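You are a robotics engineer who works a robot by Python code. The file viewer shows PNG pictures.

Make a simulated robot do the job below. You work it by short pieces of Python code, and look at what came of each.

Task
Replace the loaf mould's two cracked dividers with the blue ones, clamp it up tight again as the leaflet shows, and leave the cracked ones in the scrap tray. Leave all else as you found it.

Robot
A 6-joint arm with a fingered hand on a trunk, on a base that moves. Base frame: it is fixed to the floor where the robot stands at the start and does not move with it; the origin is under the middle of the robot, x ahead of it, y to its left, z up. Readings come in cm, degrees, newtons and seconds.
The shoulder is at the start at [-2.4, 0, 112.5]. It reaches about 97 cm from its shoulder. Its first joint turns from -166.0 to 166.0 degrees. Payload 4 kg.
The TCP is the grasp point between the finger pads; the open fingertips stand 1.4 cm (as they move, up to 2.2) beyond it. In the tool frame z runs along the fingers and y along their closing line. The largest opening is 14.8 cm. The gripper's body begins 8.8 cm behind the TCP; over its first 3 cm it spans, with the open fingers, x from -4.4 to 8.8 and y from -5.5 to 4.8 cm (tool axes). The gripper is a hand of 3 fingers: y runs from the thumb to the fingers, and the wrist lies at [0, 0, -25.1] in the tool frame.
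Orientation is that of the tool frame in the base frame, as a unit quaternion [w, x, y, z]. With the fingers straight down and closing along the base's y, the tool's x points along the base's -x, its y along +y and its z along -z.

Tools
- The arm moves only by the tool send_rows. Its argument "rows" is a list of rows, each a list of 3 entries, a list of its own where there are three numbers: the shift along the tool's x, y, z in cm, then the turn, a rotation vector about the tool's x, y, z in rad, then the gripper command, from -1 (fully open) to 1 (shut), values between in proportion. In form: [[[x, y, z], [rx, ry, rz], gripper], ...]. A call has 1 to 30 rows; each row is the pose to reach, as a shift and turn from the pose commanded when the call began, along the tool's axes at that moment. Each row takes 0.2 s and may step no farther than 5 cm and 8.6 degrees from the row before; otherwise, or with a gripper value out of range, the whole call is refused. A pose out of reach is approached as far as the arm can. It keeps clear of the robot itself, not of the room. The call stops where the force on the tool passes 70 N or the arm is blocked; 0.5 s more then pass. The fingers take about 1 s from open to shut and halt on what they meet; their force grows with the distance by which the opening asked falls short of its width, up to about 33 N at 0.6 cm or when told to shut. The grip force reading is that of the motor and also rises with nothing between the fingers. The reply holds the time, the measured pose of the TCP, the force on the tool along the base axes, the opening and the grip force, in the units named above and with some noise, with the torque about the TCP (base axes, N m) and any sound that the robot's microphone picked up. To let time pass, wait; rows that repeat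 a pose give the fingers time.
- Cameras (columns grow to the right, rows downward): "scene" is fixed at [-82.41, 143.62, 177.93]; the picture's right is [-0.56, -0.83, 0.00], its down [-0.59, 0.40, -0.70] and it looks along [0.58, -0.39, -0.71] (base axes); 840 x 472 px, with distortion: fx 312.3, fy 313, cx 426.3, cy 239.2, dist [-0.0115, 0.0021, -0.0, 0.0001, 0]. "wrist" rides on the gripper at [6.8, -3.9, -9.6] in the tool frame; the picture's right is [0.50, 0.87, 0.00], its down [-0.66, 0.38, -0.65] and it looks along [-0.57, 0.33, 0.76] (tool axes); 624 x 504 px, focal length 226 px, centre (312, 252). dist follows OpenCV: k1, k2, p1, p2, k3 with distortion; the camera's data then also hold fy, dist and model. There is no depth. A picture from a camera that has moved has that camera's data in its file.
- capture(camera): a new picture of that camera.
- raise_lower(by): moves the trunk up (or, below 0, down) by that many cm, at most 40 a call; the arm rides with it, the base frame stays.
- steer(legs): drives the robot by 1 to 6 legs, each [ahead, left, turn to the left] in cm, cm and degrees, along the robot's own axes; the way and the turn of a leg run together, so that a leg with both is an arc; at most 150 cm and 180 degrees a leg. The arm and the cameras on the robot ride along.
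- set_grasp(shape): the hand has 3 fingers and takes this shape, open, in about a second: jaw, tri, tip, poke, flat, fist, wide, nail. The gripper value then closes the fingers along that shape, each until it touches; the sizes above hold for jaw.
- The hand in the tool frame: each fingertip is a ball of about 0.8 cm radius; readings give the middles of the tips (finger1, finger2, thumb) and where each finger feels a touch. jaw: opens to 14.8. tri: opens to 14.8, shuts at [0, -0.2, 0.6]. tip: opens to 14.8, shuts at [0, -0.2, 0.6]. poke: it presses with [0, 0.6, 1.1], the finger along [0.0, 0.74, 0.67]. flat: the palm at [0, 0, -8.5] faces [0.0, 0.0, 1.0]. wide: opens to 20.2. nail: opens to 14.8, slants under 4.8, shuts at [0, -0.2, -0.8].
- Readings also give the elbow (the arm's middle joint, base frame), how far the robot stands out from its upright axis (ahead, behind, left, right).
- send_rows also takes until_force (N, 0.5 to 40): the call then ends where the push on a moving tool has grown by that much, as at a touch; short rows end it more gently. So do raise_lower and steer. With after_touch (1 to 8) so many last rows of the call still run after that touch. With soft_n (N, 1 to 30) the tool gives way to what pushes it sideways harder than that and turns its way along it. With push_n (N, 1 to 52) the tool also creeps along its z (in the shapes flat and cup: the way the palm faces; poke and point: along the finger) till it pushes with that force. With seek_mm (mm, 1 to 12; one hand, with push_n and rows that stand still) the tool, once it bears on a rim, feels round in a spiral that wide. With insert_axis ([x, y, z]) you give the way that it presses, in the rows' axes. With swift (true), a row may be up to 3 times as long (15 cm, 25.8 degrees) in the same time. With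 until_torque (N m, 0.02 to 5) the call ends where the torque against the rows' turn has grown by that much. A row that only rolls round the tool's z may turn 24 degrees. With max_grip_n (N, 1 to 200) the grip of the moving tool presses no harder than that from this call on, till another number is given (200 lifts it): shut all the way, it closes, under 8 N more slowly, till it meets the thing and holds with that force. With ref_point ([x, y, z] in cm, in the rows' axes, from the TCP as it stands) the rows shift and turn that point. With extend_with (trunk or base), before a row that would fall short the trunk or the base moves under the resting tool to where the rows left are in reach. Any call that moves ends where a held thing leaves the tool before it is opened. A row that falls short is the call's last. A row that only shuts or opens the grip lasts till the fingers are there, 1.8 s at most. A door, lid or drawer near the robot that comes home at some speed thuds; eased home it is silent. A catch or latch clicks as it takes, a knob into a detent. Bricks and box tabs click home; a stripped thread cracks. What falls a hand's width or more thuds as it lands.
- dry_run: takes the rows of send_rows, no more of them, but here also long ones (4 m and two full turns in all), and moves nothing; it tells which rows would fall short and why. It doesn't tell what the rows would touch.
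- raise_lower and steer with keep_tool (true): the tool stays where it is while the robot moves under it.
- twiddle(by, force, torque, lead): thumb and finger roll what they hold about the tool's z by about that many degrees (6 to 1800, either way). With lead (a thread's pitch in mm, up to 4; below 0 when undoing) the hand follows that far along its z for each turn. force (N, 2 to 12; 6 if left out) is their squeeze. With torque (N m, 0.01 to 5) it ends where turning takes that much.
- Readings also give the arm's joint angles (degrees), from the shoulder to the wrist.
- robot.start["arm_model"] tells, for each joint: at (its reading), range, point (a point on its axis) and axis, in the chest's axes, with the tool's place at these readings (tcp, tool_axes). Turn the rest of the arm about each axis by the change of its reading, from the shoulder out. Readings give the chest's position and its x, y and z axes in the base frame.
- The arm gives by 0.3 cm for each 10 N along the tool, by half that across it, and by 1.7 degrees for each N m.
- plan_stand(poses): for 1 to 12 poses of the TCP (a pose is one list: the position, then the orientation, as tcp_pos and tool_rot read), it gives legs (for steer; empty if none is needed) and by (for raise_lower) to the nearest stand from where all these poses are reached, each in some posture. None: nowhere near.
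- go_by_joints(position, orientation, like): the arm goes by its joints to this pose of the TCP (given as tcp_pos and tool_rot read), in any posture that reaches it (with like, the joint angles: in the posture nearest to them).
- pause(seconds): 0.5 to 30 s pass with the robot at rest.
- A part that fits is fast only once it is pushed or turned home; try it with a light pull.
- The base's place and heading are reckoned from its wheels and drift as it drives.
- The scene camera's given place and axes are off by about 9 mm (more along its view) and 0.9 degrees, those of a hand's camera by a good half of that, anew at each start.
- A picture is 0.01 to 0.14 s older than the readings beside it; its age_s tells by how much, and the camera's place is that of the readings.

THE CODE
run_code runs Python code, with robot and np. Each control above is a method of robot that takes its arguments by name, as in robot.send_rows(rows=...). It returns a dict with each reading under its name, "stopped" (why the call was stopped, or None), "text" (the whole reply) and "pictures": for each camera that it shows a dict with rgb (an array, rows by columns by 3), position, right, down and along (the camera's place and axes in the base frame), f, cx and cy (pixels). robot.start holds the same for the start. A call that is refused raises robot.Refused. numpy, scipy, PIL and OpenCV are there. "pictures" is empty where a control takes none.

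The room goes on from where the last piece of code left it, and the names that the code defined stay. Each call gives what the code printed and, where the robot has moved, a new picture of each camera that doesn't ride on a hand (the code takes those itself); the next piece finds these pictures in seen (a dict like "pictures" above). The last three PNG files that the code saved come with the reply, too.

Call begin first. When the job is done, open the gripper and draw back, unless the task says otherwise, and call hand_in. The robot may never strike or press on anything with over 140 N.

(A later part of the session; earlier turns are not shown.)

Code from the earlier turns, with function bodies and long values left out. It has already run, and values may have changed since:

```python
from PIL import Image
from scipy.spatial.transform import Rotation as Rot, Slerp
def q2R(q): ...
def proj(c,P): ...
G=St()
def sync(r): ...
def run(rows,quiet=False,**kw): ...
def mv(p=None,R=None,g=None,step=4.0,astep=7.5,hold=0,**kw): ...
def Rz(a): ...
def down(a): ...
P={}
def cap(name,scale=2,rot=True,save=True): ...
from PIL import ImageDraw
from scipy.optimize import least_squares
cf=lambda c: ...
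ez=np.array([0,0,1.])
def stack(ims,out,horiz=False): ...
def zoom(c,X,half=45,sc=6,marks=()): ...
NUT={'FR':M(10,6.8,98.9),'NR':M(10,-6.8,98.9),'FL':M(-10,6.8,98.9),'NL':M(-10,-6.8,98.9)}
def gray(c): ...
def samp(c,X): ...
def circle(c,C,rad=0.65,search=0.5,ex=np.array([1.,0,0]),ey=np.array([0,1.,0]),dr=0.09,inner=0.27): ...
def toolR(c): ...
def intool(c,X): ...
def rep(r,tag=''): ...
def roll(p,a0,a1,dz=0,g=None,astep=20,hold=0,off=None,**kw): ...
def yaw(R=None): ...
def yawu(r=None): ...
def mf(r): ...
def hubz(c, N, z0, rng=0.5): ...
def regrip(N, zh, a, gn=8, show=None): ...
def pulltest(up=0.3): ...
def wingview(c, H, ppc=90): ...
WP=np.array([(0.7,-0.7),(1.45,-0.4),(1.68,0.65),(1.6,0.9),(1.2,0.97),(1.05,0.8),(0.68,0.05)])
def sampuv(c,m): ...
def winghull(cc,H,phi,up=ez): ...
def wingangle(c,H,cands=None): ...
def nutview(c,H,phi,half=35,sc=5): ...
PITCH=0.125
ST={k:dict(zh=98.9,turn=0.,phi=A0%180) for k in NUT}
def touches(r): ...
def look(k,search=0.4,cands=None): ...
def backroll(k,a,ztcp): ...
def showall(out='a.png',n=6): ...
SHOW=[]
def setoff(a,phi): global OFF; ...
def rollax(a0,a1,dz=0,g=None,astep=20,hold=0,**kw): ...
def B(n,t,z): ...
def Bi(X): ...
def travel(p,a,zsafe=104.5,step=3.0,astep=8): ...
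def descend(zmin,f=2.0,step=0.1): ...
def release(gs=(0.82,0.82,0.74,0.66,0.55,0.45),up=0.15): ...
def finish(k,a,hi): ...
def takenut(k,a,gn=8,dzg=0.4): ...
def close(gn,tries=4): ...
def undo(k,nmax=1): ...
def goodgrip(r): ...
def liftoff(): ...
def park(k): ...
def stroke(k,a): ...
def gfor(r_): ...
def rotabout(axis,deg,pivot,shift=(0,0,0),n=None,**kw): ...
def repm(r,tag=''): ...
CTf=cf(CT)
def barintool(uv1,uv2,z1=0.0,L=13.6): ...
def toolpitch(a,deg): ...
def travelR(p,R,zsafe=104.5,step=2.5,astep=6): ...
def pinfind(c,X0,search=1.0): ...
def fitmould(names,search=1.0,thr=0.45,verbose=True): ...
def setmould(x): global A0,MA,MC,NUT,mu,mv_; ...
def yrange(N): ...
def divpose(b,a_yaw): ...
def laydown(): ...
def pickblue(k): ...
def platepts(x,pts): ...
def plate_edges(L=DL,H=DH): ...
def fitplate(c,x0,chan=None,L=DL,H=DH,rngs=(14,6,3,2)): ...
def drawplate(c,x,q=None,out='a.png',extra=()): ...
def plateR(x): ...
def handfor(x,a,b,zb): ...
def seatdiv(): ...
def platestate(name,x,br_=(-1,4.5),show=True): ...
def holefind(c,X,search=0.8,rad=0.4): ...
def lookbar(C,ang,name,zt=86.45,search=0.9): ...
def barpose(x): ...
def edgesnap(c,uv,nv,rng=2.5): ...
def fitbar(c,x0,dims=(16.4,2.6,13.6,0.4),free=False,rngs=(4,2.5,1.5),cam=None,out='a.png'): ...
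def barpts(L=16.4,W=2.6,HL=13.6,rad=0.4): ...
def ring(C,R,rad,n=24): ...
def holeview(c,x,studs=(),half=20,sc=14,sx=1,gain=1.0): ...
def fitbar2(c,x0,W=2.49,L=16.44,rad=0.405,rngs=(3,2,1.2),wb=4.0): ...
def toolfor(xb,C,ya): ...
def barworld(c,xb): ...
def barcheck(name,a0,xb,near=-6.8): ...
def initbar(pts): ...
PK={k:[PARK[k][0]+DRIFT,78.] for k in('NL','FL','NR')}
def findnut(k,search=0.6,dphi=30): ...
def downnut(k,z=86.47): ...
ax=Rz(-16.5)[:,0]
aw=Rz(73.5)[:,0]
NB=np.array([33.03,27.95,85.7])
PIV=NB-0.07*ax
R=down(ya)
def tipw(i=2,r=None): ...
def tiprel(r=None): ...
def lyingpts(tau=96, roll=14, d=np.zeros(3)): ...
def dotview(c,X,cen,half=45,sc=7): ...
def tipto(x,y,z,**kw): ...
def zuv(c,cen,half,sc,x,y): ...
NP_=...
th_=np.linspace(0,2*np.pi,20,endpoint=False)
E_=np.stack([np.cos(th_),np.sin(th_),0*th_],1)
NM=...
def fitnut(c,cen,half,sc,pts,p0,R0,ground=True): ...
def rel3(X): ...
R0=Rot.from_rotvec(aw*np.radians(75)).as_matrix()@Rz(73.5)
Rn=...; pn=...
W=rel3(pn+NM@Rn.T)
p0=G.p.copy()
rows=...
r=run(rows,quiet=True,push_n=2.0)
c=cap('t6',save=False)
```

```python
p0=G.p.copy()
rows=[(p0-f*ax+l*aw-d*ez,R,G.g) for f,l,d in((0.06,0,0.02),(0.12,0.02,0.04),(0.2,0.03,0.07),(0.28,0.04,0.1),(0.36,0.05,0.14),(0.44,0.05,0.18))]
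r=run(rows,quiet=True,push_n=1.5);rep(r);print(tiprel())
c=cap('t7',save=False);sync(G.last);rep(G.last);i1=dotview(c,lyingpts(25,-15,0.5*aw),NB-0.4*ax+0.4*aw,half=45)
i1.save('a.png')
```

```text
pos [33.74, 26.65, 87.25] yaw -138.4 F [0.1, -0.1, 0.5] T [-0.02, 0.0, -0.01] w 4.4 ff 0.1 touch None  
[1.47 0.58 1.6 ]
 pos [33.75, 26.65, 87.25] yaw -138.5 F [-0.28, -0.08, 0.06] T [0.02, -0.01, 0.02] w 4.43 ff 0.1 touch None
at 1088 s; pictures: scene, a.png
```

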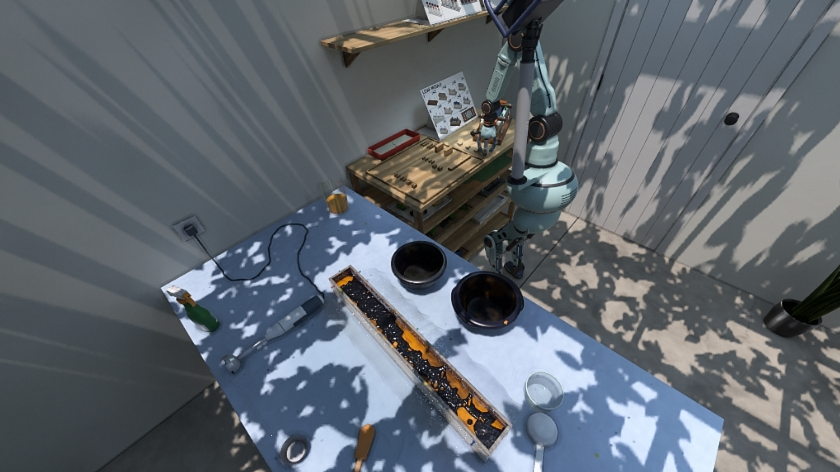

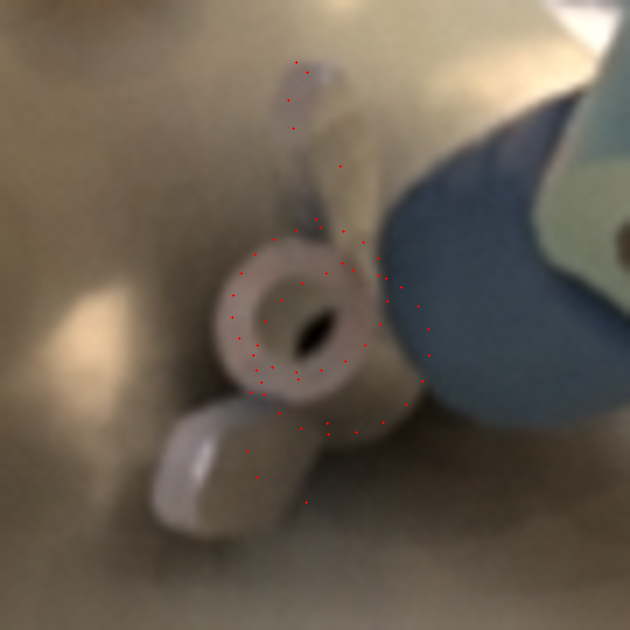

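```python
p0=G.p.copy()
rows=[(p0-f*ax+u*ez,R,G.g) for f,u in((0.08,0.02),(0.16,0.05),(0.24,0.1),(0.32,0.2),(0.4,0.35),(0.45,0.6),(0.45,1.0),(0.45,1.6),(0.45,2.2))]
r=run(rows,quiet=True)
PK['NL'][0]=PIV-0.5*ax+0.6*aw+0.85*ez;PK['NL'][1]=62.
r=travel(PK['NL'][0]+[0,0,3.2],62-120,zsafe=89.2)
c,H,s_,w_=findnut('NL',0.9,40);showall()
```

```text
NL hub [32.41 28.76 85.85] sc 18.8 phi (np.float64(48.0), np.float32(3.0683255), np.float32(1.7792857)) tool [ 0.26 -0.22  3.22]
at 1093 s; pictures: scene, a.png
```

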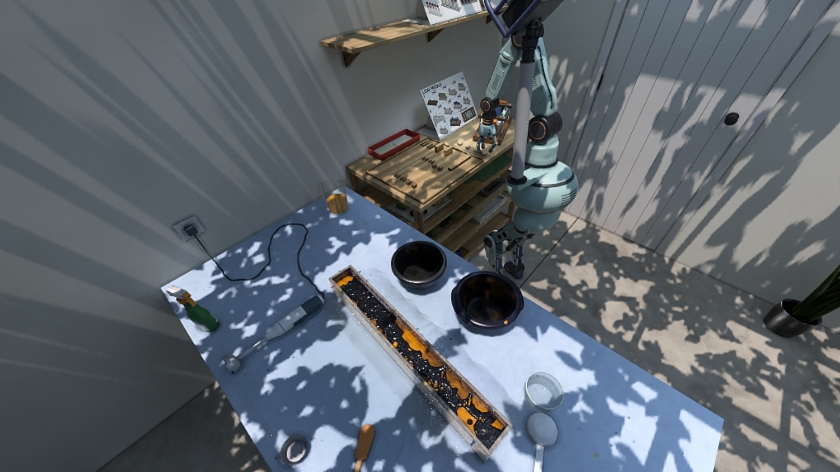

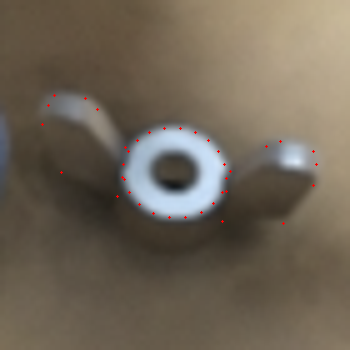

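```python
k='NL';PK[k][0]=H;PK[k][1]=w_[0]
t0=downnut(k,z=86.62)
def benchgrip(gn=5,push=3):
    r=mv(hold=7,quiet=True,push_n=push);rep(r,'on bench');print(r['fingertips'])
    c,H,s_,w_=findnut(k,0.3,10)
    rows=[(G.p,G.R,g) for g in(0.5,0.6,0.7,0.76,0.8,0.8,0.8)]
    r=run(rows,quiet=True,push_n=push,max_grip_n=gn);rep(r,'near');print(r['fingertips'])
    r=mv(g=1,hold=5,quiet=True,push_n=push,max_grip_n=gn);rep(r,'shut');print(r['fingertips'])
    return r
r=benchgrip()
c=cap('g0',save=False);sync(G.last);SHOW.append(zoom(c,G.p+G.R@[0,0,0.6],half=35,sc=5))
r=mv(G.p+[0,0,0.3],step=0.1,hold=2,quiet=True);rep(r,'up');print(r['fingertips'])
r=robot.pause(seconds=2);rep(r);print(r['fingertips'])
c=cap('g1',save=False);sync(G.last);SHOW.append(zoom(c,G.p+G.R@[0,0,0.6],half=35,sc=5));showall()
```

```text
NL hub [32.52 28.61 85.85] sc 13.6 phi (np.float64(46.0), np.float32(2.3659394), 0) tool [-0.05  0.28  0.77]
NL hub [32.38 28.78 85.85] sc 13.9 phi (np.float64(48.0), np.float32(2.3843493), 0) tool [-0.12 -0.04  0.88]
NL hub [32.37 28.71 85.85] sc 14.6 phi (np.float64(48.0), np.float32(2.354657), 0) tool [-0.09 -0.01  0.56]
NL hub [32.37 28.63 85.85] sc 14.9 phi (np.float64(48.0), np.float32(2.5419455), 0) tool [-0.2  -0.03  0.99]
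low pos [32.34, 28.83, 86.84] yaw -72.0 F [-0.24, -0.22, -0.41] T [0.03, 0.0, -0.02] w 4.41 ff 0.1 touch None  
on bench pos [32.41, 28.87, 86.36] yaw -72.0 F [-0.07, -0.05, 1.82] T [-0.01, -0.07, -0.01] w 4.46 ff 0.1 touch [[2.39, 1.54, 1.4], [-2.49, 1.54, 1.5], None]  
[[2.57, 1.5, 0.59], [-2.55, 1.54, 0.62], [0.01, -3.06, 0.64]]
NL hub [32.54 28.5  85.85] sc 14.5 phi (np.float64(48.0), np.float32(2.3872194), 0) tool [-0.4   0.01  0.5 ]
t 1103.5 pos [32.44, 28.88, 86.38] F [-0.6, -0.8, 0.7] T [0.03, 0.01, 0.01] w 3.02 ff 5.4 stop stopped in row 2: the held thing left the tool; the commanded pose is now the measured one
near pos [32.44, 28.88, 86.38] yaw -72.0 F [0.17, 0.26, 0.74] T [0.03, 0.01, 0.01] w 3.02 ff 5.4 touch None stopped in row 2: the held thing left the tool; the commanded pose is now the measured one 
[[1.37, 0.81, 0.26], [-1.31, 0.79, 0.31], [-0.04, -1.85, 0.41]]
shut pos [32.34, 28.9, 86.56] yaw -72.0 F [-0.55, -0.49, 4.43] T [0.01, -0.04, -0.01] w 0.59 ff 5.0 touch [[0.37, 0.5, 0.63], [-0.82, 0.58, 0.67], [-0.11, -0.23, 0.62]]  
[[0.98, 0.47, 0.54], [-1.29, 0.73, 0.6], [-0.01, -0.81, 0.66]]
up pos [32.43, 29.0, 86.79] yaw -72.0 F [-0.02, -0.09, -0.39] T [-0.01, 0.0, 0.03] w 0.61 ff 4.3 touch [[0.39, 0.69, 0.63], [-0.8, 0.61, 0.75], [-0.08, -0.19, 0.75]]  
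[[0.92, 0.52, 0.56], [-1.26, 0.79, 0.51], [-0.01, -0.81, 0.66]]
 pos [32.43, 29.0, 86.79] yaw -72.0 F [0.05, 0.12, -0.26] T [-0.01, 0.0, 0.0] w 0.75 ff 5.3 touch [[0.41, 0.51, 0.63], [-0.71, 0.64, 0.64], [-0.16, -0.16, 0.58]]  
[[1.03, 0.59, 0.58], [-1.34, 0.88, 0.52], [0.07, -0.76, 0.44]]
at 1109 s; pictures: scene, a.png
```

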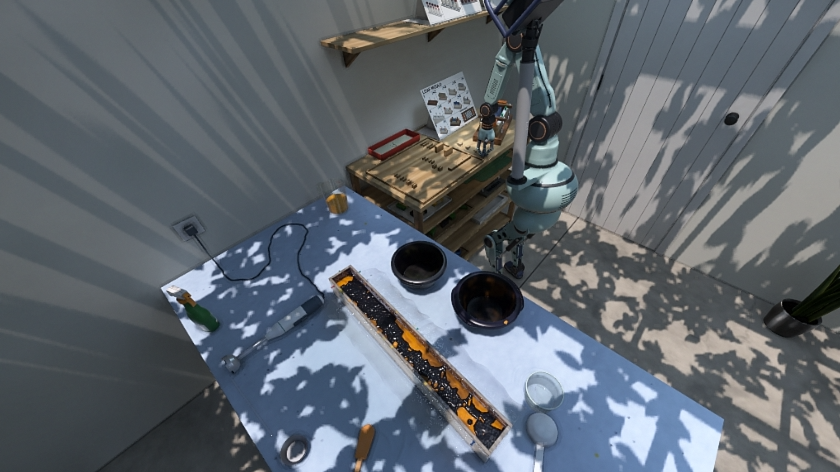

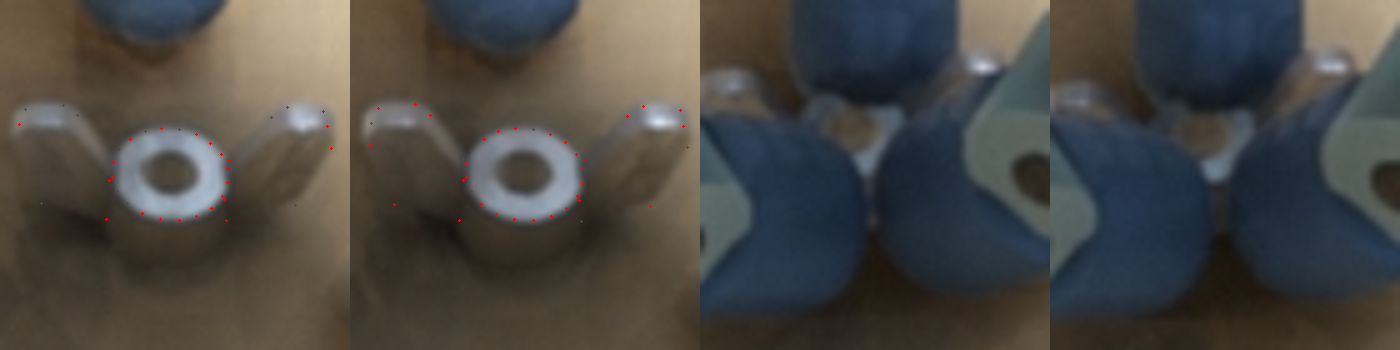

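```python
for i in range(5):
    r=robot.pause(seconds=1.5);print(r['fingertips'],r.get('touch'),r['grip_width'],r['finger_force'],r['stopped'])
c=cap('g2',save=False);sync(G.last)
stack([zoom(P[n],P[n]['tp']+toolR(P[n])@[0,0,0.6],half=35,sc=7) for n in('g0','g1','g2')],'a.png',True)
```

```text
[[1.03, 0.59, 0.58], [-1.34, 0.88, 0.52], [0.07, -0.76, 0.44]] [[0.38, 0.47, 0.6], [-0.75, 0.62, 0.6], [-0.1, -0.19, 0.62]] 0.75 4.9 None
[[1.03, 0.59, 0.58], [-1.34, 0.88, 0.52], [0.07, -0.76, 0.44]] [[0.38, 0.5, 0.64], [-0.75, 0.61, 0.62], [-0.15, -0.18, 0.62]] 0.75 4.6 None
[[1.03, 0.59, 0.58], [-1.34, 0.88, 0.52], [0.07, -0.76, 0.44]] [[0.34, 0.52, 0.59], [-0.71, 0.68, 0.56], [-0.04, -0.09, 0.57]] 0.75 4.8 None
[[1.03, 0.59, 0.58], [-1.34, 0.88, 0.52], [0.07, -0.76, 0.44]] [[0.41, 0.47, 0.57], [-0.67, 0.59, 0.59], [-0.18, -0.16, 0.51]] 0.75 4.7 None
[[1.03, 0.59, 0.58], [-1.34, 0.88, 0.52], [0.07, -0.76, 0.44]] [[0.39, 0.51, 0.59], [-0.6, 0.58, 0.61], [-0.07, -0.19, 0.6]] 0.75 5.7 None
at 1117 s; pictures: scene, a.png
```

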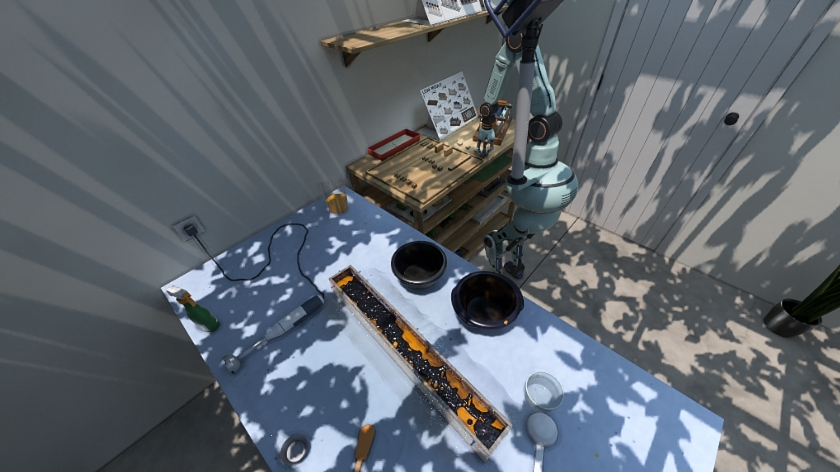

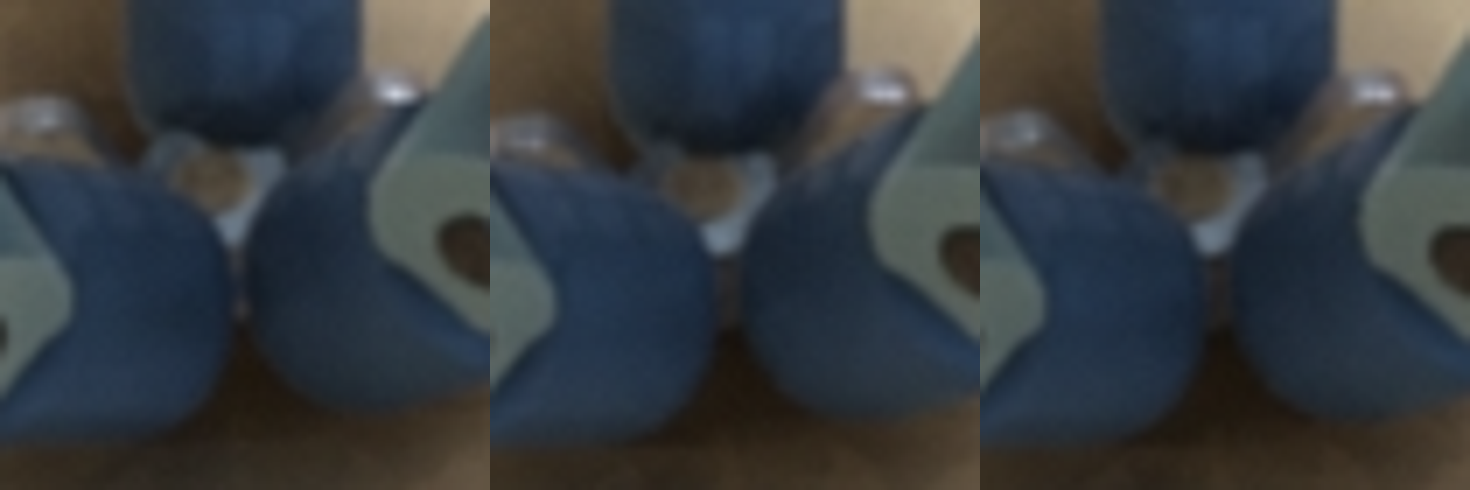

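```python
r=mv(G.p+[0,0,0.7],step=0.35,hold=2,quiet=True);rep(r,'up');print(r['fingertips'])
def avgtouch(n=5):
    T_=[]
    for i in range(n):
        r=robot.pause(seconds=0.5);G.last=r;t=touches(r)
        if all(x is not None for x in t): T_.append(t)
    return np.mean(T_,0) if T_ else None
def hubfromtouch(t):
    o=least_squares(lambda x:np.hypot(t[:,0]-x[0],t[:,1]-x[1])-0.58,[0,0]);return np.array([o.x[0],o.x[1],t[:,2].mean()]),o.fun
t=avgtouch();print(t,hubfromtouch(t))
c=cap('g3',save=False);sync(G.last)
def toolview(c,X,cen=(0,0,0.6),half=35,sc=10,extra=None,gain=1.0):
    u,v=np.round(proj(CTf,np.array(cen,float))).astype(int);a=np.clip(c['rgb'].astype(float)*gain,0,255).astype(np.uint8)
    im=Image.fromarray(a).crop((u-half,v-half,u+half,v+half)).resize((2*half*sc,)*2,Image.BICUBIC);d=ImageDraw.Draw(im)
    for q in (proj(CTf,X)-[u-half,v-half]+.5)*sc: d.ellipse([q[0]-1,q[1]-1,q[0]+1,q[1]+1],fill='red')
    if extra is not None:
        for q in (proj(cf(c),extra)-[u-half,v-half]+.5)*sc: d.ellipse([q[0]-1,q[1]-1,q[0]+1,q[1]+1],fill='cyan')
    return im.rotate(180)
def nutintool(h,tht): return h+((NM[20:]-0.9*ez)*[1,1,-1])@Rz(tht).T
hT=hubfromtouch(t)[0]
toolview(c,nutintool(hT,60),gain=1.4).save('a.png')
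```

```text
up pos [32.5, 28.92, 87.47] yaw -72.0 F [0.02, 0.11, 0.25] T [-0.03, 0.01, 0.02] w 0.75 ff 4.5 touch [[0.37, 0.49, 0.64], [-0.74, 0.66, 0.58], [-0.23, -0.18, 0.63]]  
[[1.03, 0.59, 0.58], [-1.34, 0.88, 0.52], [0.07, -0.76, 0.44]]
[[ 0.38  0.5   0.59]
 [-0.7   0.6   0.6 ]
 [-0.1  -0.21  0.61]] (array([-0.18,  0.37,  0.6 ]), array([-0., -0., -0.]))
at 1121 s; pictures: scene, a.png
```

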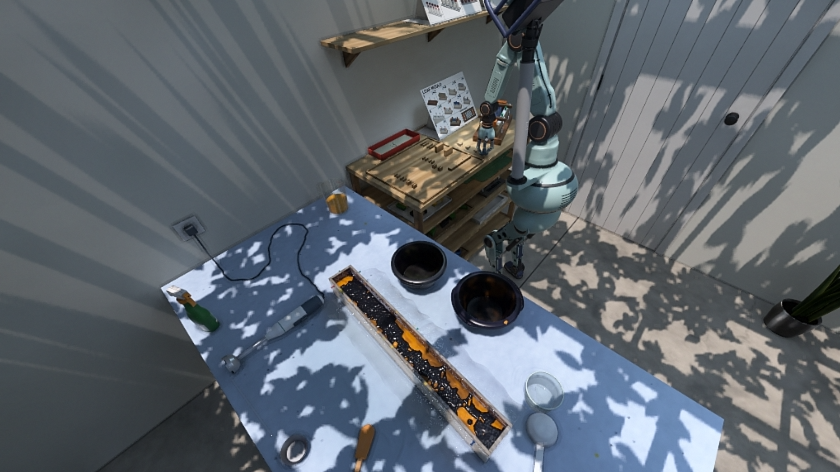

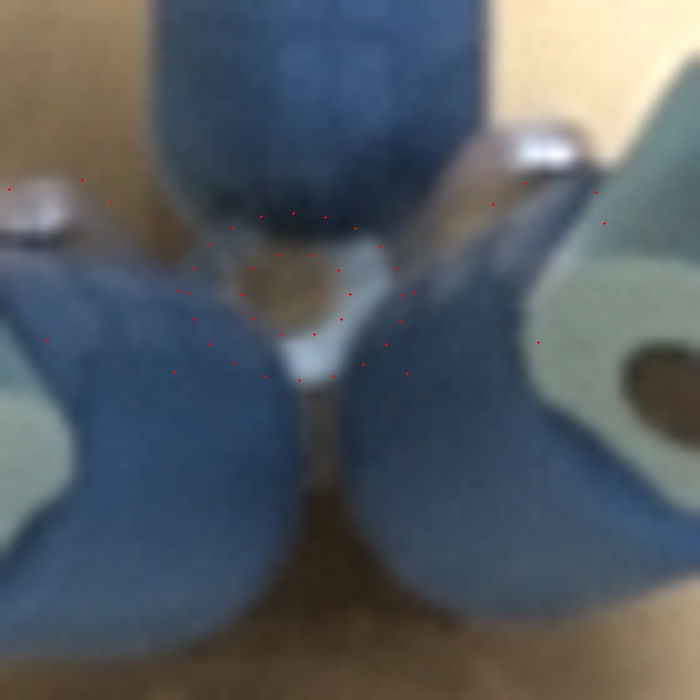

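```python
hT=np.array([-0.17,0.42,0.6]);OFF=np.array([hT[0],hT[1],0])
print({k:np.round(yrange(NUT[k])) for k in NUT})
k='NL';lo,hi=yrange(NUT[k]);ya=hi-5
STUD={k:np.array([NUT[k][0],NUT[k][1],98.95]) for k in NUT}
def overstud(k,ya,gap): return STUD[k]+[0,0,gap+0.9]-down(ya)@hT
r=travel(overstud(k,ya,3.2),ya,zsafe=104,step=2,astep=6);rep(r,'over');print(r['fingertips'],r['joint angles'])
c=cap('s0');sync(G.last)
def studpts(S_): return np.concatenate([ring(S_,np.eye(3),0.22,12),ring(S_-0.9*ez,np.eye(3),0.4,16)])
toolview(c,nutintool(hT,67),cen=(0,0.3,2.6),half=50,sc=8,extra=studpts(STUD[k]),gain=1.2).save('a.png')
```

```text
{'FR': array([-279.,   55.]), 'NR': array([-290.,   44.]), 'FL': array([-267.,   67.]), 'NL': array([-279.,   55.])}
over pos [41.44, 6.79, 103.73] yaw 49.8 F [-0.1, -0.1, 0.0] T [0.02, -0.02, -0.01] w 0.8 ff 5.2 touch [[0.34, 0.49, 0.61], [-0.69, 0.61, 0.61], [-0.05, -0.17, 0.54]]  
[[0.89, 0.58, 0.5], [-1.34, 0.88, 0.52], [0.07, -0.76, 0.44]] [24.6, 9.2, 0.0, 112.8, 3.8, 51.2, -166.4]
at 1129 s; pictures: scene, s0.png, a.png
```

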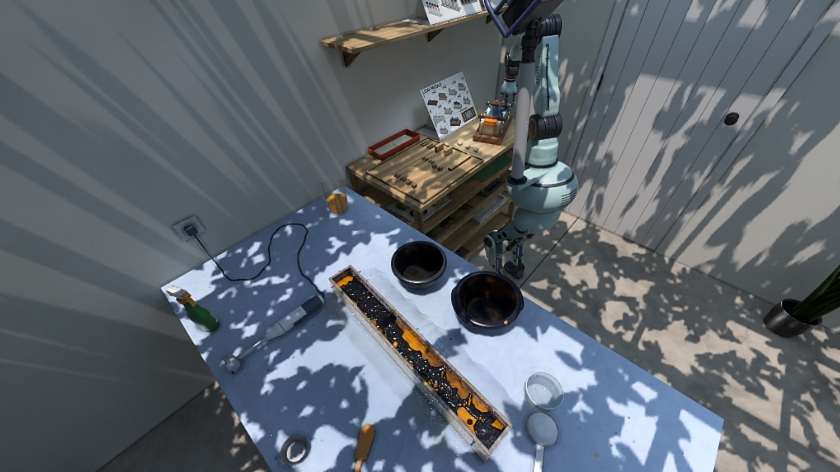

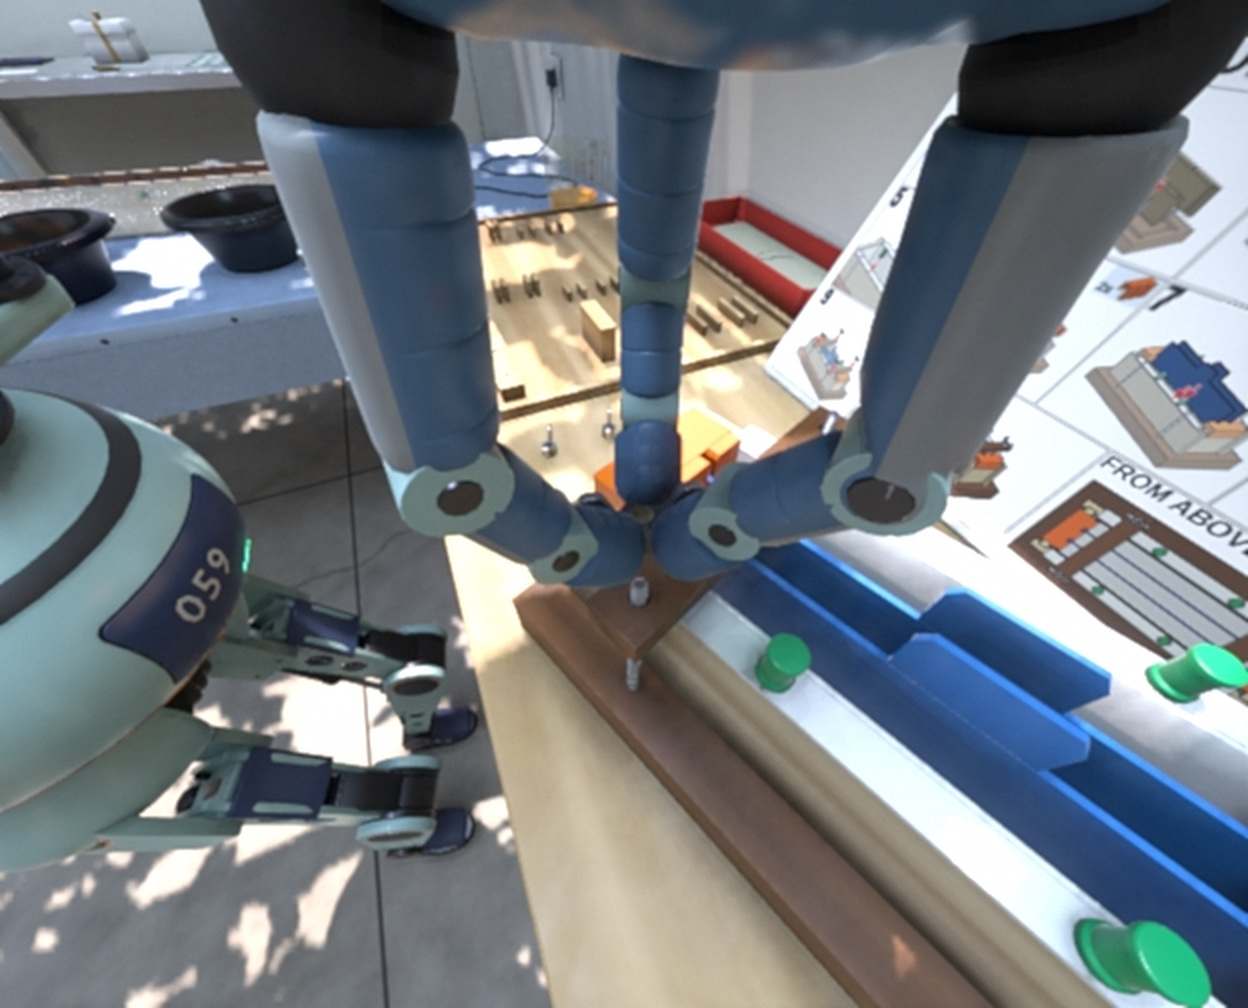

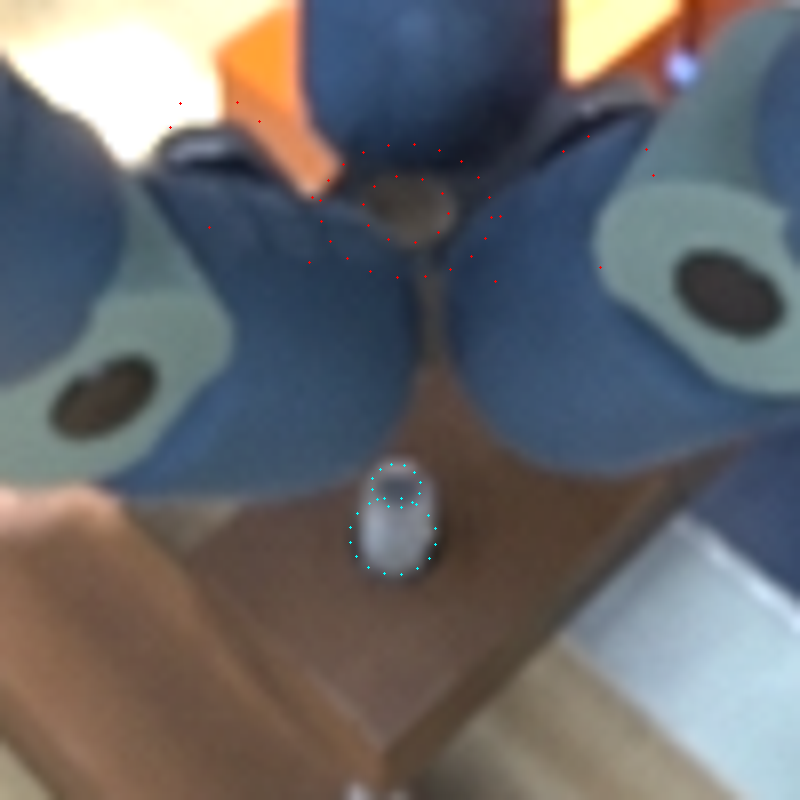

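```python
def nutpos(r=None):
    r=r or G.last;return np.array(r['tcp_pos'])+q2R(r['tool_rot'])@hT
def nrep(k,tag=''):
    r=G.last;d=nutpos(r)-STUD[k];print(tag,'nut off',np.round(d[:2],2),'hubtop %.2f'%nutpos(r)[2],'yaw %.0f'%yawu(r),'F',mf(r),'T',r['torque'],'w',r['grip_width'],'ff',r['finger_force'],r.get('touch'),(r['stopped'] or '')[:70],[l for l in r['text'].split('\n') if 'sound' in l or 'hear' in l] or '')
r=mv(overstud(k,ya,0.3),down(ya),step=0.6,hold=2,quiet=True);nrep(k,'hover')
for i in range(2):
    d=nutpos()-STUD[k]
    if np.hypot(d[0],d[1])<0.1: break
    r=mv(G.p-0.6*np.array([d[0],d[1],0]),hold=2,quiet=True);nrep(k,'adj')
r=mv(G.p-[0,0,0.8],step=0.08,hold=2,quiet=True,until_force=3,soft_n=1);nrep(k,'down')
c=cap('s1',save=False);nrep(k)
toolview(c,nutintool(hT,53),cen=(0,0.3,1.6),half=50,sc=8,extra=studpts(STUD[k]),gain=1.2).save('a.png')
```

```text
hover nut off [ 0.24 -0.  ] hubtop 99.97 yaw 50 F [0.08 0.26 0.03] T [0.0, -0.01, 0.0] w 0.8 ff 5.1 [[0.44, 0.56, 0.62], [-0.68, 0.64, 0.64], [-0.11, -0.24, 0.57]]  
adj nut off [-0.09  0.03] hubtop 100.09 yaw 50 F [-0.26  0.06 -0.2 ] T [-0.02, -0.01, 0.01] w 0.8 ff 4.9 [[0.44, 0.53, 0.58], [-0.68, 0.61, 0.5], [-0.11, -0.23, 0.63]]  
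t 1133.9 pos [41.75, 6.85, 100.05] F [-0.5, -1.9, 0.1] T [-0.01, 0.03, -0.01] w 0.63 ff 4.6 stop stopped in row 12: the force on the tool changed by as much as was asked; the commanded pose now lies on the row's line, as far along as the tool got
   | touch: [[0.45, 0.52, 0.59], [-0.85, 0.47, 0.54], [-0.07, -0.07, 0.6]]
down nut off [ 0.13 -0.05] hubtop 99.45 yaw 50 F [-0.26 -1.44  0.91] T [-0.01, 0.03, -0.01] w 0.63 ff 4.6 [[0.45, 0.52, 0.59], [-0.85, 0.47, 0.54], [-0.07, -0.07, 0.6]] stopped in row 12: the force on the tool changed by as much as was ask 
 nut off [ 0.13 -0.05] hubtop 99.45 yaw 50 F [ 0.09 -1.04  1.09] T [0.02, 0.01, 0.01] w 0.63 ff 4.9 [[0.44, 0.51, 0.58], [-0.75, 0.46, 0.56], [-0.11, -0.15, 0.58]]
at 1134 s; pictures: scene, a.png
```

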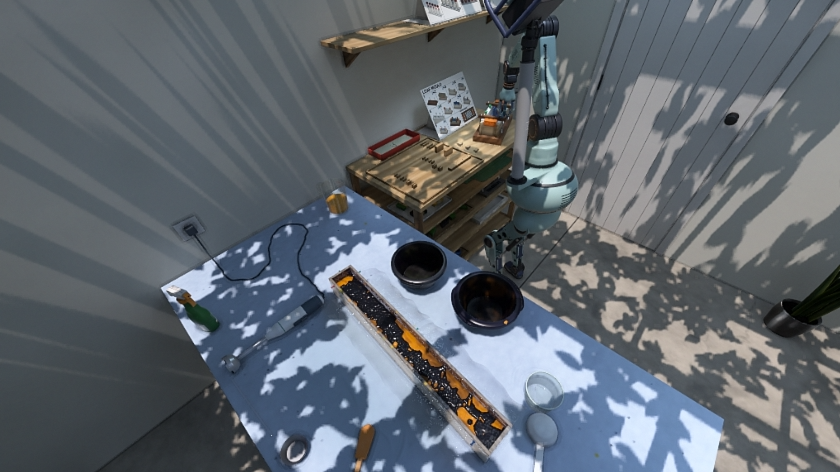

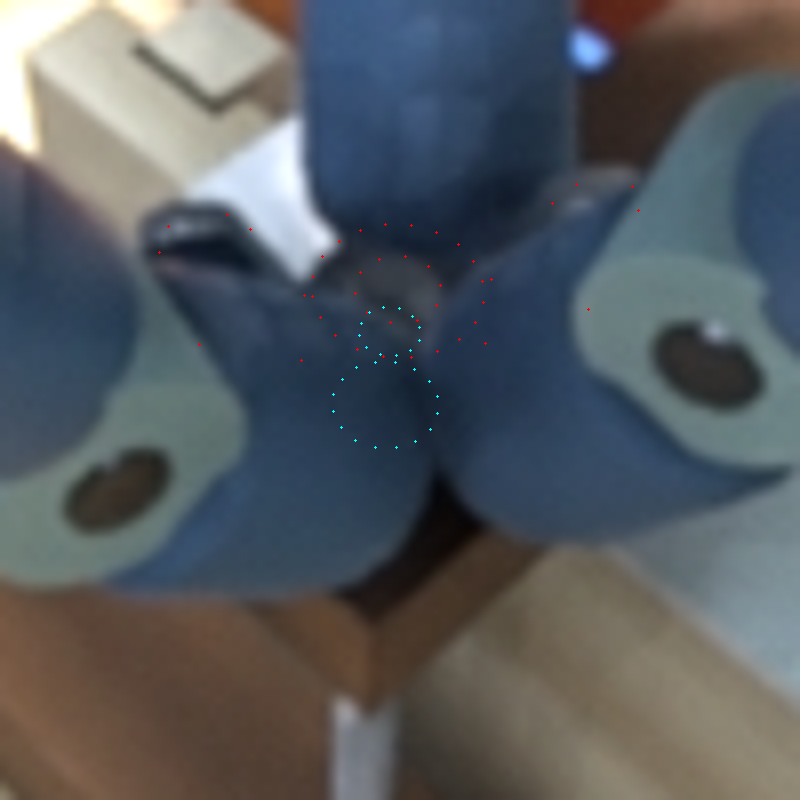

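```python
sync(G.last);a0=yawu()
for a1 in(-60,-170,lo):
    r=rollax(yawu(),a1,astep=11,hold=2,soft_n=2.5,push_n=2);nrep(k,'turn')
    if r['stopped']: break
c=cap('s2',save=False);nrep(k)
toolview(c,nutintool(hT,53),cen=(0,0.3,1.6),half=50,sc=8,extra=studpts(STUD[k]),gain=1.2).save('a.png')
```

```text
turn nut off [ 0.01 -0.04] hubtop 99.30 yaw -60 F [-1.39  0.47  2.04] T [0.03, 0.04, 0.05] w 0.62 ff 4.7 [[0.62, 0.42, 0.5], [-0.73, 0.5, 0.57], [-0.14, -0.17, 0.63]]  
turn nut off [ 0.03 -0.03] hubtop 99.18 yaw -170 F [-0.54  1.51  1.2 ] T [0.01, 0.04, 0.04] w 0.63 ff 5.0 [[0.56, 0.46, 0.5], [-0.91, 0.49, 0.56], [-0.08, -0.13, 0.57]]  
turn nut off [ 0.08 -0.12] hubtop 99.19 yaw -280 F [ 2.39 -0.49  1.37] T [0.03, -0.01, 0.03] w 0.7 ff 4.9 [[0.54, 0.63, 0.52], [-0.8, 0.6, 0.61], [-0.02, 0.0, 0.6]]  
 nut off [ 0.08 -0.12] hubtop 99.19 yaw -279 F [ 1.64 -0.57  0.84] T [-0.01, 0.01, 0.0] w 0.7 ff 5.1 [[0.62, 0.62, 0.54], [-0.78, 0.61, 0.61], [-0.09, 0.02, 0.55]]
at 1143 s; pictures: scene, a.png
```

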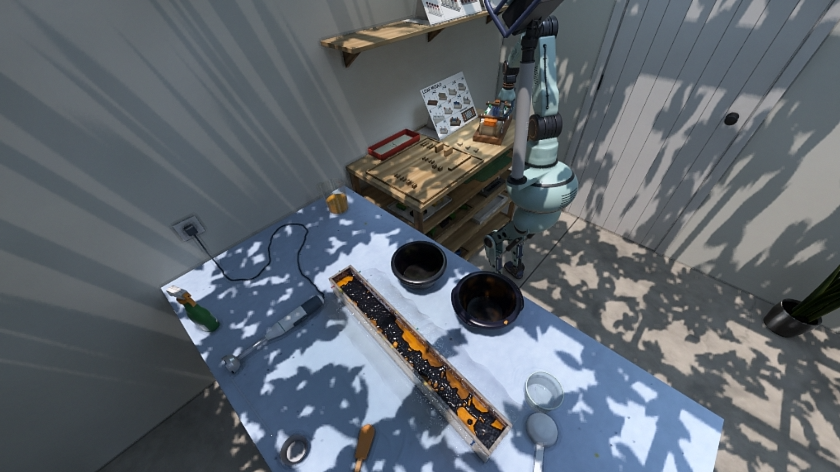

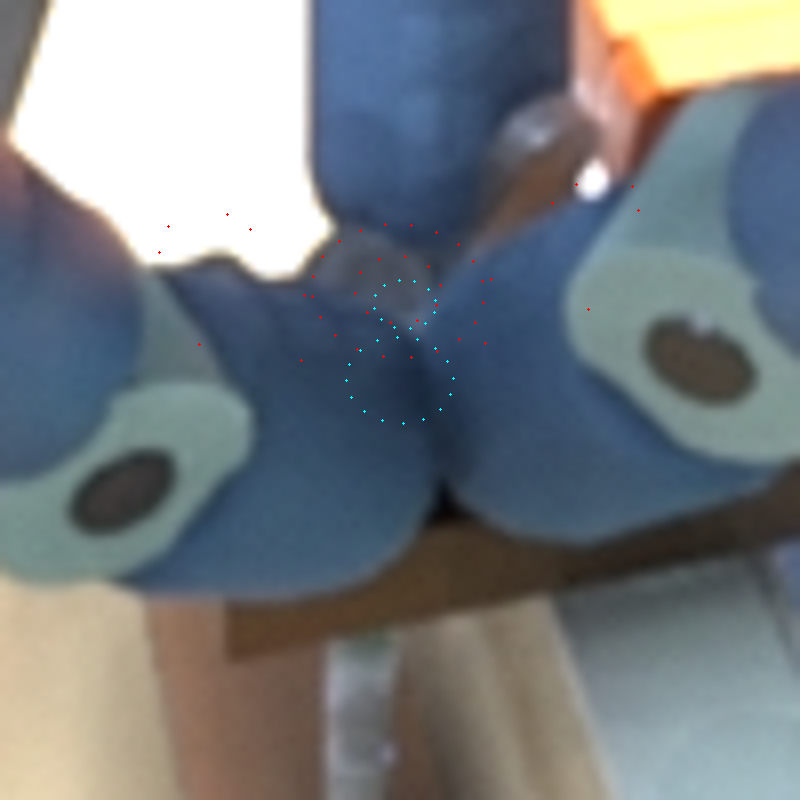

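```python
sync(G.last)
r=pulltest(0.25)
r=run([(G.p-[0,0,0.2],G.R,1.0)]*2+[(G.p-[0,0,0.2],G.R,g) for g in(0.82,0.7,0.55,0.4,0.4)],quiet=True)
ST[k]={'zh':99.27,'turn':0.,'phi':0.}
c,H,s_,w_=look(k);print(H-NUT[k],s_,w_,intool(c,H));ST[k]['phi']=w_[0]
SHOW.append(zoom(c,H,half=35,sc=9));showall()
```

```text
pull pos [41.87, 7.02, 99.98] yaw 80.8 F [1.48, -0.76, -2.41] T [0.01, -0.01, 0.06] w 0.71 ff 5.2 touch [[0.7, 0.54, 0.56], [-0.71, 0.59, 0.68], [0.04, 0.04, 0.69]]  
[ 0.06 -0.1   0.37] 9.905331 (np.float64(52.0), np.float32(3.5907052), np.float32(2.6661265)) [-0.21  0.53  0.63]
at 1147 s; pictures: scene, a.png
```

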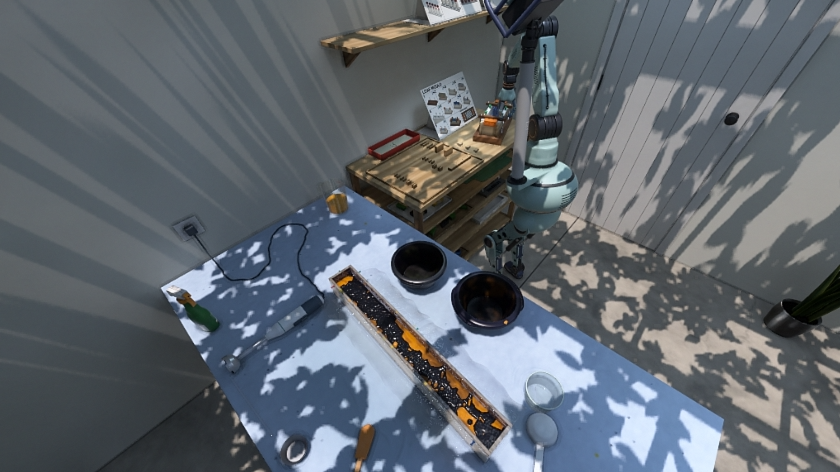

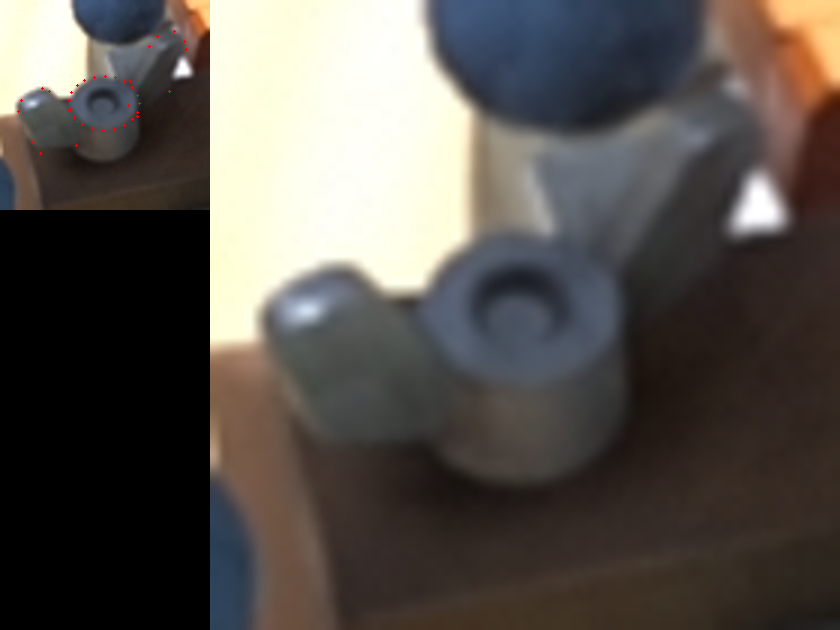

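```python
def startyaw(k,lead=0):
    lo,hi=yrange(NUT[k]);ph=ST[k]['phi']+lead;return ph+60*np.floor((hi-ph)/60)
def openlook(k,exp):
    S_=ST[k]
    run([(G.p,G.R,g) for g in(0.75,0.55,0.4,0.4)],quiet=True)
    c,H,s_,w_=look(k,cands=exp+np.arange(-20,71,2.))
    d=S_['phi']-w_[0];S_['turn']+=d;S_['zh']=max(98.9,S_['zh']-PITCH*d/360);S_['phi']=w_[0]%180
    print(k,'lag %.0f'%(w_[0]-exp),'scores',np.array(w_[1:]),{a:round(float(b),2) for a,b in S_.items()},'hub',(H-NUT[k])[:2],'sc %.1f'%s_)
    return c,H
def screwstroke(k,tq=0.12,astep=12,gn=8):
    global hT
    S_=ST[k];lo,hi=yrange(NUT[k]);a=startyaw(k)
    r=takenut(k,a,gn);hT=np.array([OFF[0],OFF[1],0.5]);hit=False
    for it in range(4):
        a1=yawu();dz=max(-PITCH*(a1-lo)/360,99.6-G.p[2])
        r=rollax(a1,lo,dz=min(dz,0),astep=astep,hold=2,soft_n=4,until_torque=tq);nrep(k,'  turned')
        if not r['stopped']: break
        if 'torque' in r['stopped']: hit=True;break
        if not('held thing' in r['stopped'] and goodgrip(r)): hit=True;break
    return hit,S_['phi']-(a-yawu())
hit,exp=screwstroke(k)
if not hit: openlook(k,exp)
showall()
```

```text
hub [-0.1  -0.11] sc 8.2 tool [ 0.04 -0.08  0.51] phi 50 it 2
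  grip pos [41.25, 7.28, 99.75] yaw 51.8 F [-0.05, -0.12, 0.09] T [-0.03, 0.0, -0.02] w 1.06 ff 6.0 touch [[0.87, 0.03, 0.47], [-0.72, 0.28, 0.52], [-0.17, -0.73, 0.75]]  
  turned nut off [ 0.07 -0.09] hubtop 99.29 yaw -280 F [ 0.61 -3.31  0.03] T [-0.02, -0.04, 0.01] w 1.05 ff 8.3 [[0.69, 0.14, 0.49], [-1.01, 0.14, 0.52], [-0.05, -0.67, 0.64]]  
NL lag 8 scores [5.37 2.93] {'zh': 99.16, 'turn': 323.57, 'phi': 88.43} hub [-0.09 -0.2 ] sc 9.1
at 1166 s; pictures: scene, a.png
```

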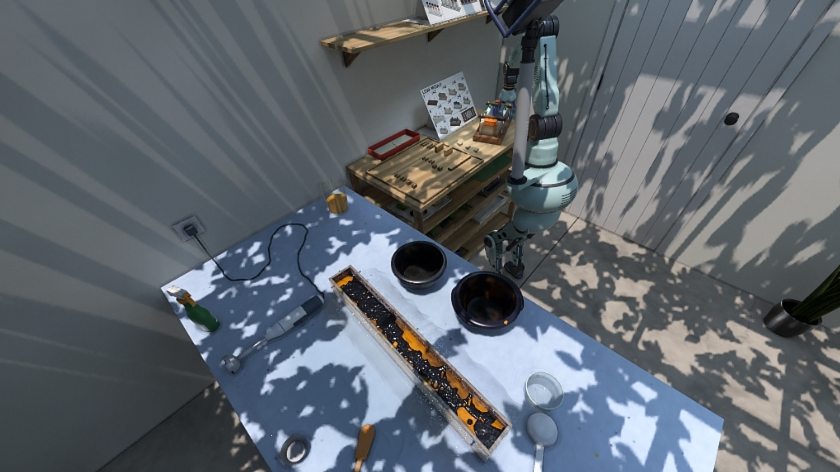

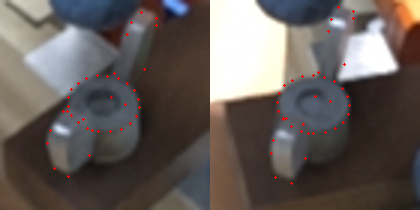

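```python
for i in range(2):
    hit,exp=screwstroke(k)
    if hit: break
    t0=ST[k]['phi'];c,H=openlook(k,exp)
    if abs((ST[k]['phi']-exp+90)%180-90)>28: break
showall()
```

```text
hub [-0.03 -0.09] sc 9.1 tool [0.04 0.01 0.42] phi 88 it 1
  grip pos [41.45, 7.18, 99.56] yaw 28.5 F [0.81, 0.59, 0.17] T [0.03, -0.01, -0.01] w 1.76 ff 6.8 touch [[0.54, 0.44, 0.56], [-0.6, 0.66, 0.53], [0.46, -1.15, 0.46]]  
  turned nut off [-0.16 -0.03] hubtop 99.11 yaw -280 F [0.79 2.53 0.3 ] T [0.01, 0.02, 0.07] w 1.64 ff 7.9 [[0.65, 0.26, 0.44], [-0.5, 0.26, 0.46], [0.5, -1.02, 0.37]]  
NL lag -2 scores [6.15 1.67] {'zh': 99.05, 'turn': 633.66, 'phi': 138.34} hub [-0.15 -0.16] sc 7.9
  hub [-0.05 -0.03] sc 9.4 tool [-0.04 -0.04  0.53] phi 140 it 0
  grip pos [41.32, 7.32, 99.72] yaw 18.2 F [-0.19, -0.66, 0.03] T [-0.02, -0.02, -0.03] w 0.96 ff 7.5 touch [[0.56, 0.63, 0.48], [-0.68, 0.4, 0.56], [-0.24, -0.85, 0.64]]  
  turned nut off [0.15 0.05] hubtop 99.16 yaw -279 F [ 3.82 -0.97 -0.2 ] T [0.01, -0.01, 0.01] w 0.99 ff 8.0 [[0.65, 0.68, 0.49], [-0.66, 0.42, 0.75], [-0.06, -0.49, 0.54]]  
NL lag 4 scores [5.6  2.93] {'zh': 98.95, 'turn': 927.41, 'phi': 24.59} hub [-0.12 -0.04] sc 8.7
at 1196 s; pictures: scene, a.png
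```

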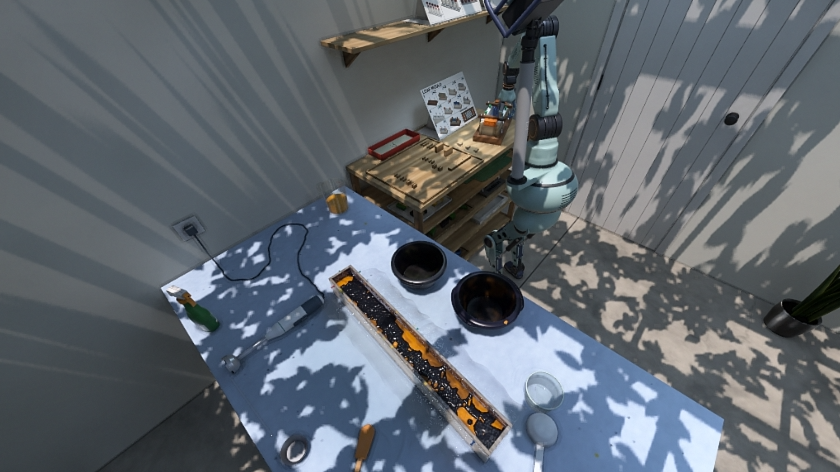

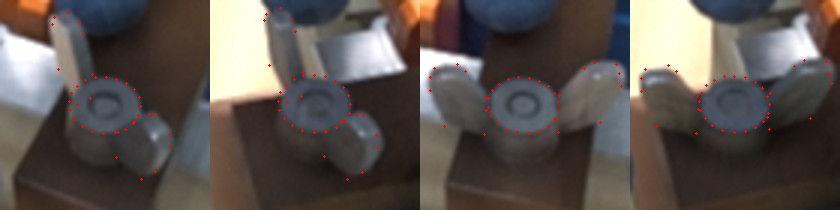

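```python
hit,exp=screwstroke(k,tq=0.1,astep=6);print(hit,exp)
c=cap('s3',save=False);nrep(k);print(G.last['fingertips'])
w_=wingangle(c,[NUT[k][0],NUT[k][1],98.92]);print(w_)
SHOW.append(nutview(c,np.array([NUT[k][0],NUT[k][1],98.92]),w_[0],sc=8));showall()
```

```text
hub [-0.01  0.02] sc 8.6 tool [ 0.11 -0.08  0.66] phi 25 it 3
  grip pos [41.52, 7.49, 99.64] yaw 24.5 F [0.42, 0.9, 0.76] T [0.01, 0.0, 0.0] w 1.27 ff 7.8 touch [[0.76, 0.28, 0.62], [-0.42, 0.22, 0.62], [0.21, -0.83, 0.56]]  
  turned nut off [-0.09 -0.01] hubtop 99.29 yaw -279 F [-2.07  2.28  1.11] T [-0.02, 0.01, 0.03] w 1.09 ff 5.7 [None, [-0.65, 0.34, 0.76], [-0.04, -0.82, 0.78]]  
False -279.33186103745385
 nut off [-0.09 -0.01] hubtop 99.29 yaw -279 F [-2.23  2.15  0.51] T [0.02, 0.0, 0.04] w 1.09 ff 4.5 [[0.47, 0.09, 0.83], [-0.63, 0.38, 0.64], [-0.03, -0.82, 0.83]]  
[[0.92, 0.54, 0.34], [-0.64, 0.73, 0.71], [-0.03, -1.29, 0.57]]
(np.float64(98.0), np.float32(4.591076), np.float32(3.5540538))
at 1218 s; pictures: scene, a.png
```

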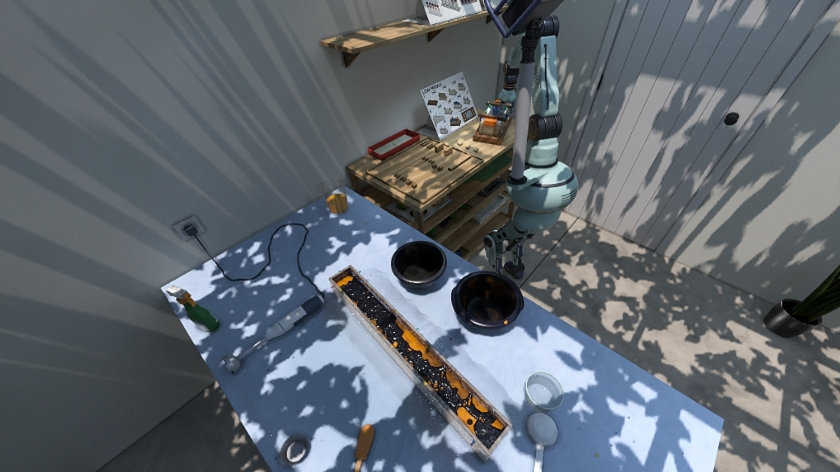

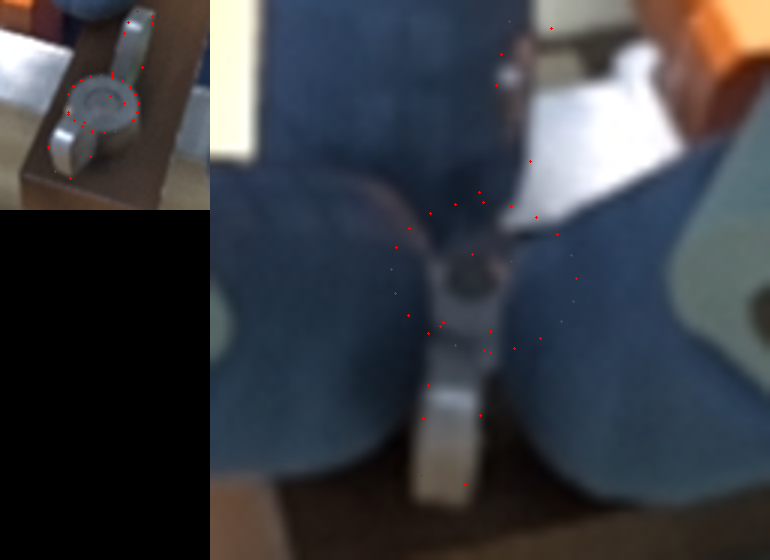

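```python
sync(G.last)
c,H=openlook(k,exp)
SHOW.append(zoom(c,H,half=35,sc=9));showall()
print(list(P.keys()))
```

```text
NL lag 20 scores [4.53 4.08] {'zh': 98.9, 'turn': 1211.33, 'phi': 100.67} hub [-0.12 -0.07] sc 6.7
['l1', 'm1', 'm2', 'b1', 'b2', 'lf0', 'lf1', 'lf2', 'lg0', 'lg1', 'k0', 'k1', 'k2', 'k3', 'k4', 'k5', 'k6', 't1', 't2', 't3', 't4', 't5', 't6', 'jaw0.6', 'jaw1.0', 'tip0.6', 'tip1.0', 'nail0.6', 'nail1.0', 'n1', 'tmp', 'n2', 'n3', 'n4', 'n5', 'n6', 'n7', 'n8', 'n9', 'n10', 'rg', 'n11', 'n12', 'x', 'o1', 'o2', 'o3', 'o4', 'o5', 'o6', 'o7', 'o8', 'o9', 'o10', 's0', 's1', 'r1', 'r2', 'r3', 'r4', 'y1', 'y2', 'y3', 'd1', 'd2', 'd3_0', 'd3_1', 'd3', 'd4_0', 'd4_1', 'd4_2', 'd4_3', 'd4', 'd5', 'd6', 'd7', 'd8', 'e0', 'e1', 'e2', 'e3_0', 'e3_1', 'e3_2', 'f0', 'f1', 'g0', 'g1', 'g2', 'g3', 'g4', 'g5', 'g6', 'g7', 'g8', 's2', 's3', 's4', 's5', 's6', 's7', 's8', 's9', 'h0', 'b1low', 'b1up', 'b1o', 'b1h', 'b1r', 'rc', 'b2low', 'b2up', 'b2o', 'b2h', 'b2r', 'bars', 'pn', 'nup', 't0', 't7']
at 1221 s; pictures: scene, a.png
```

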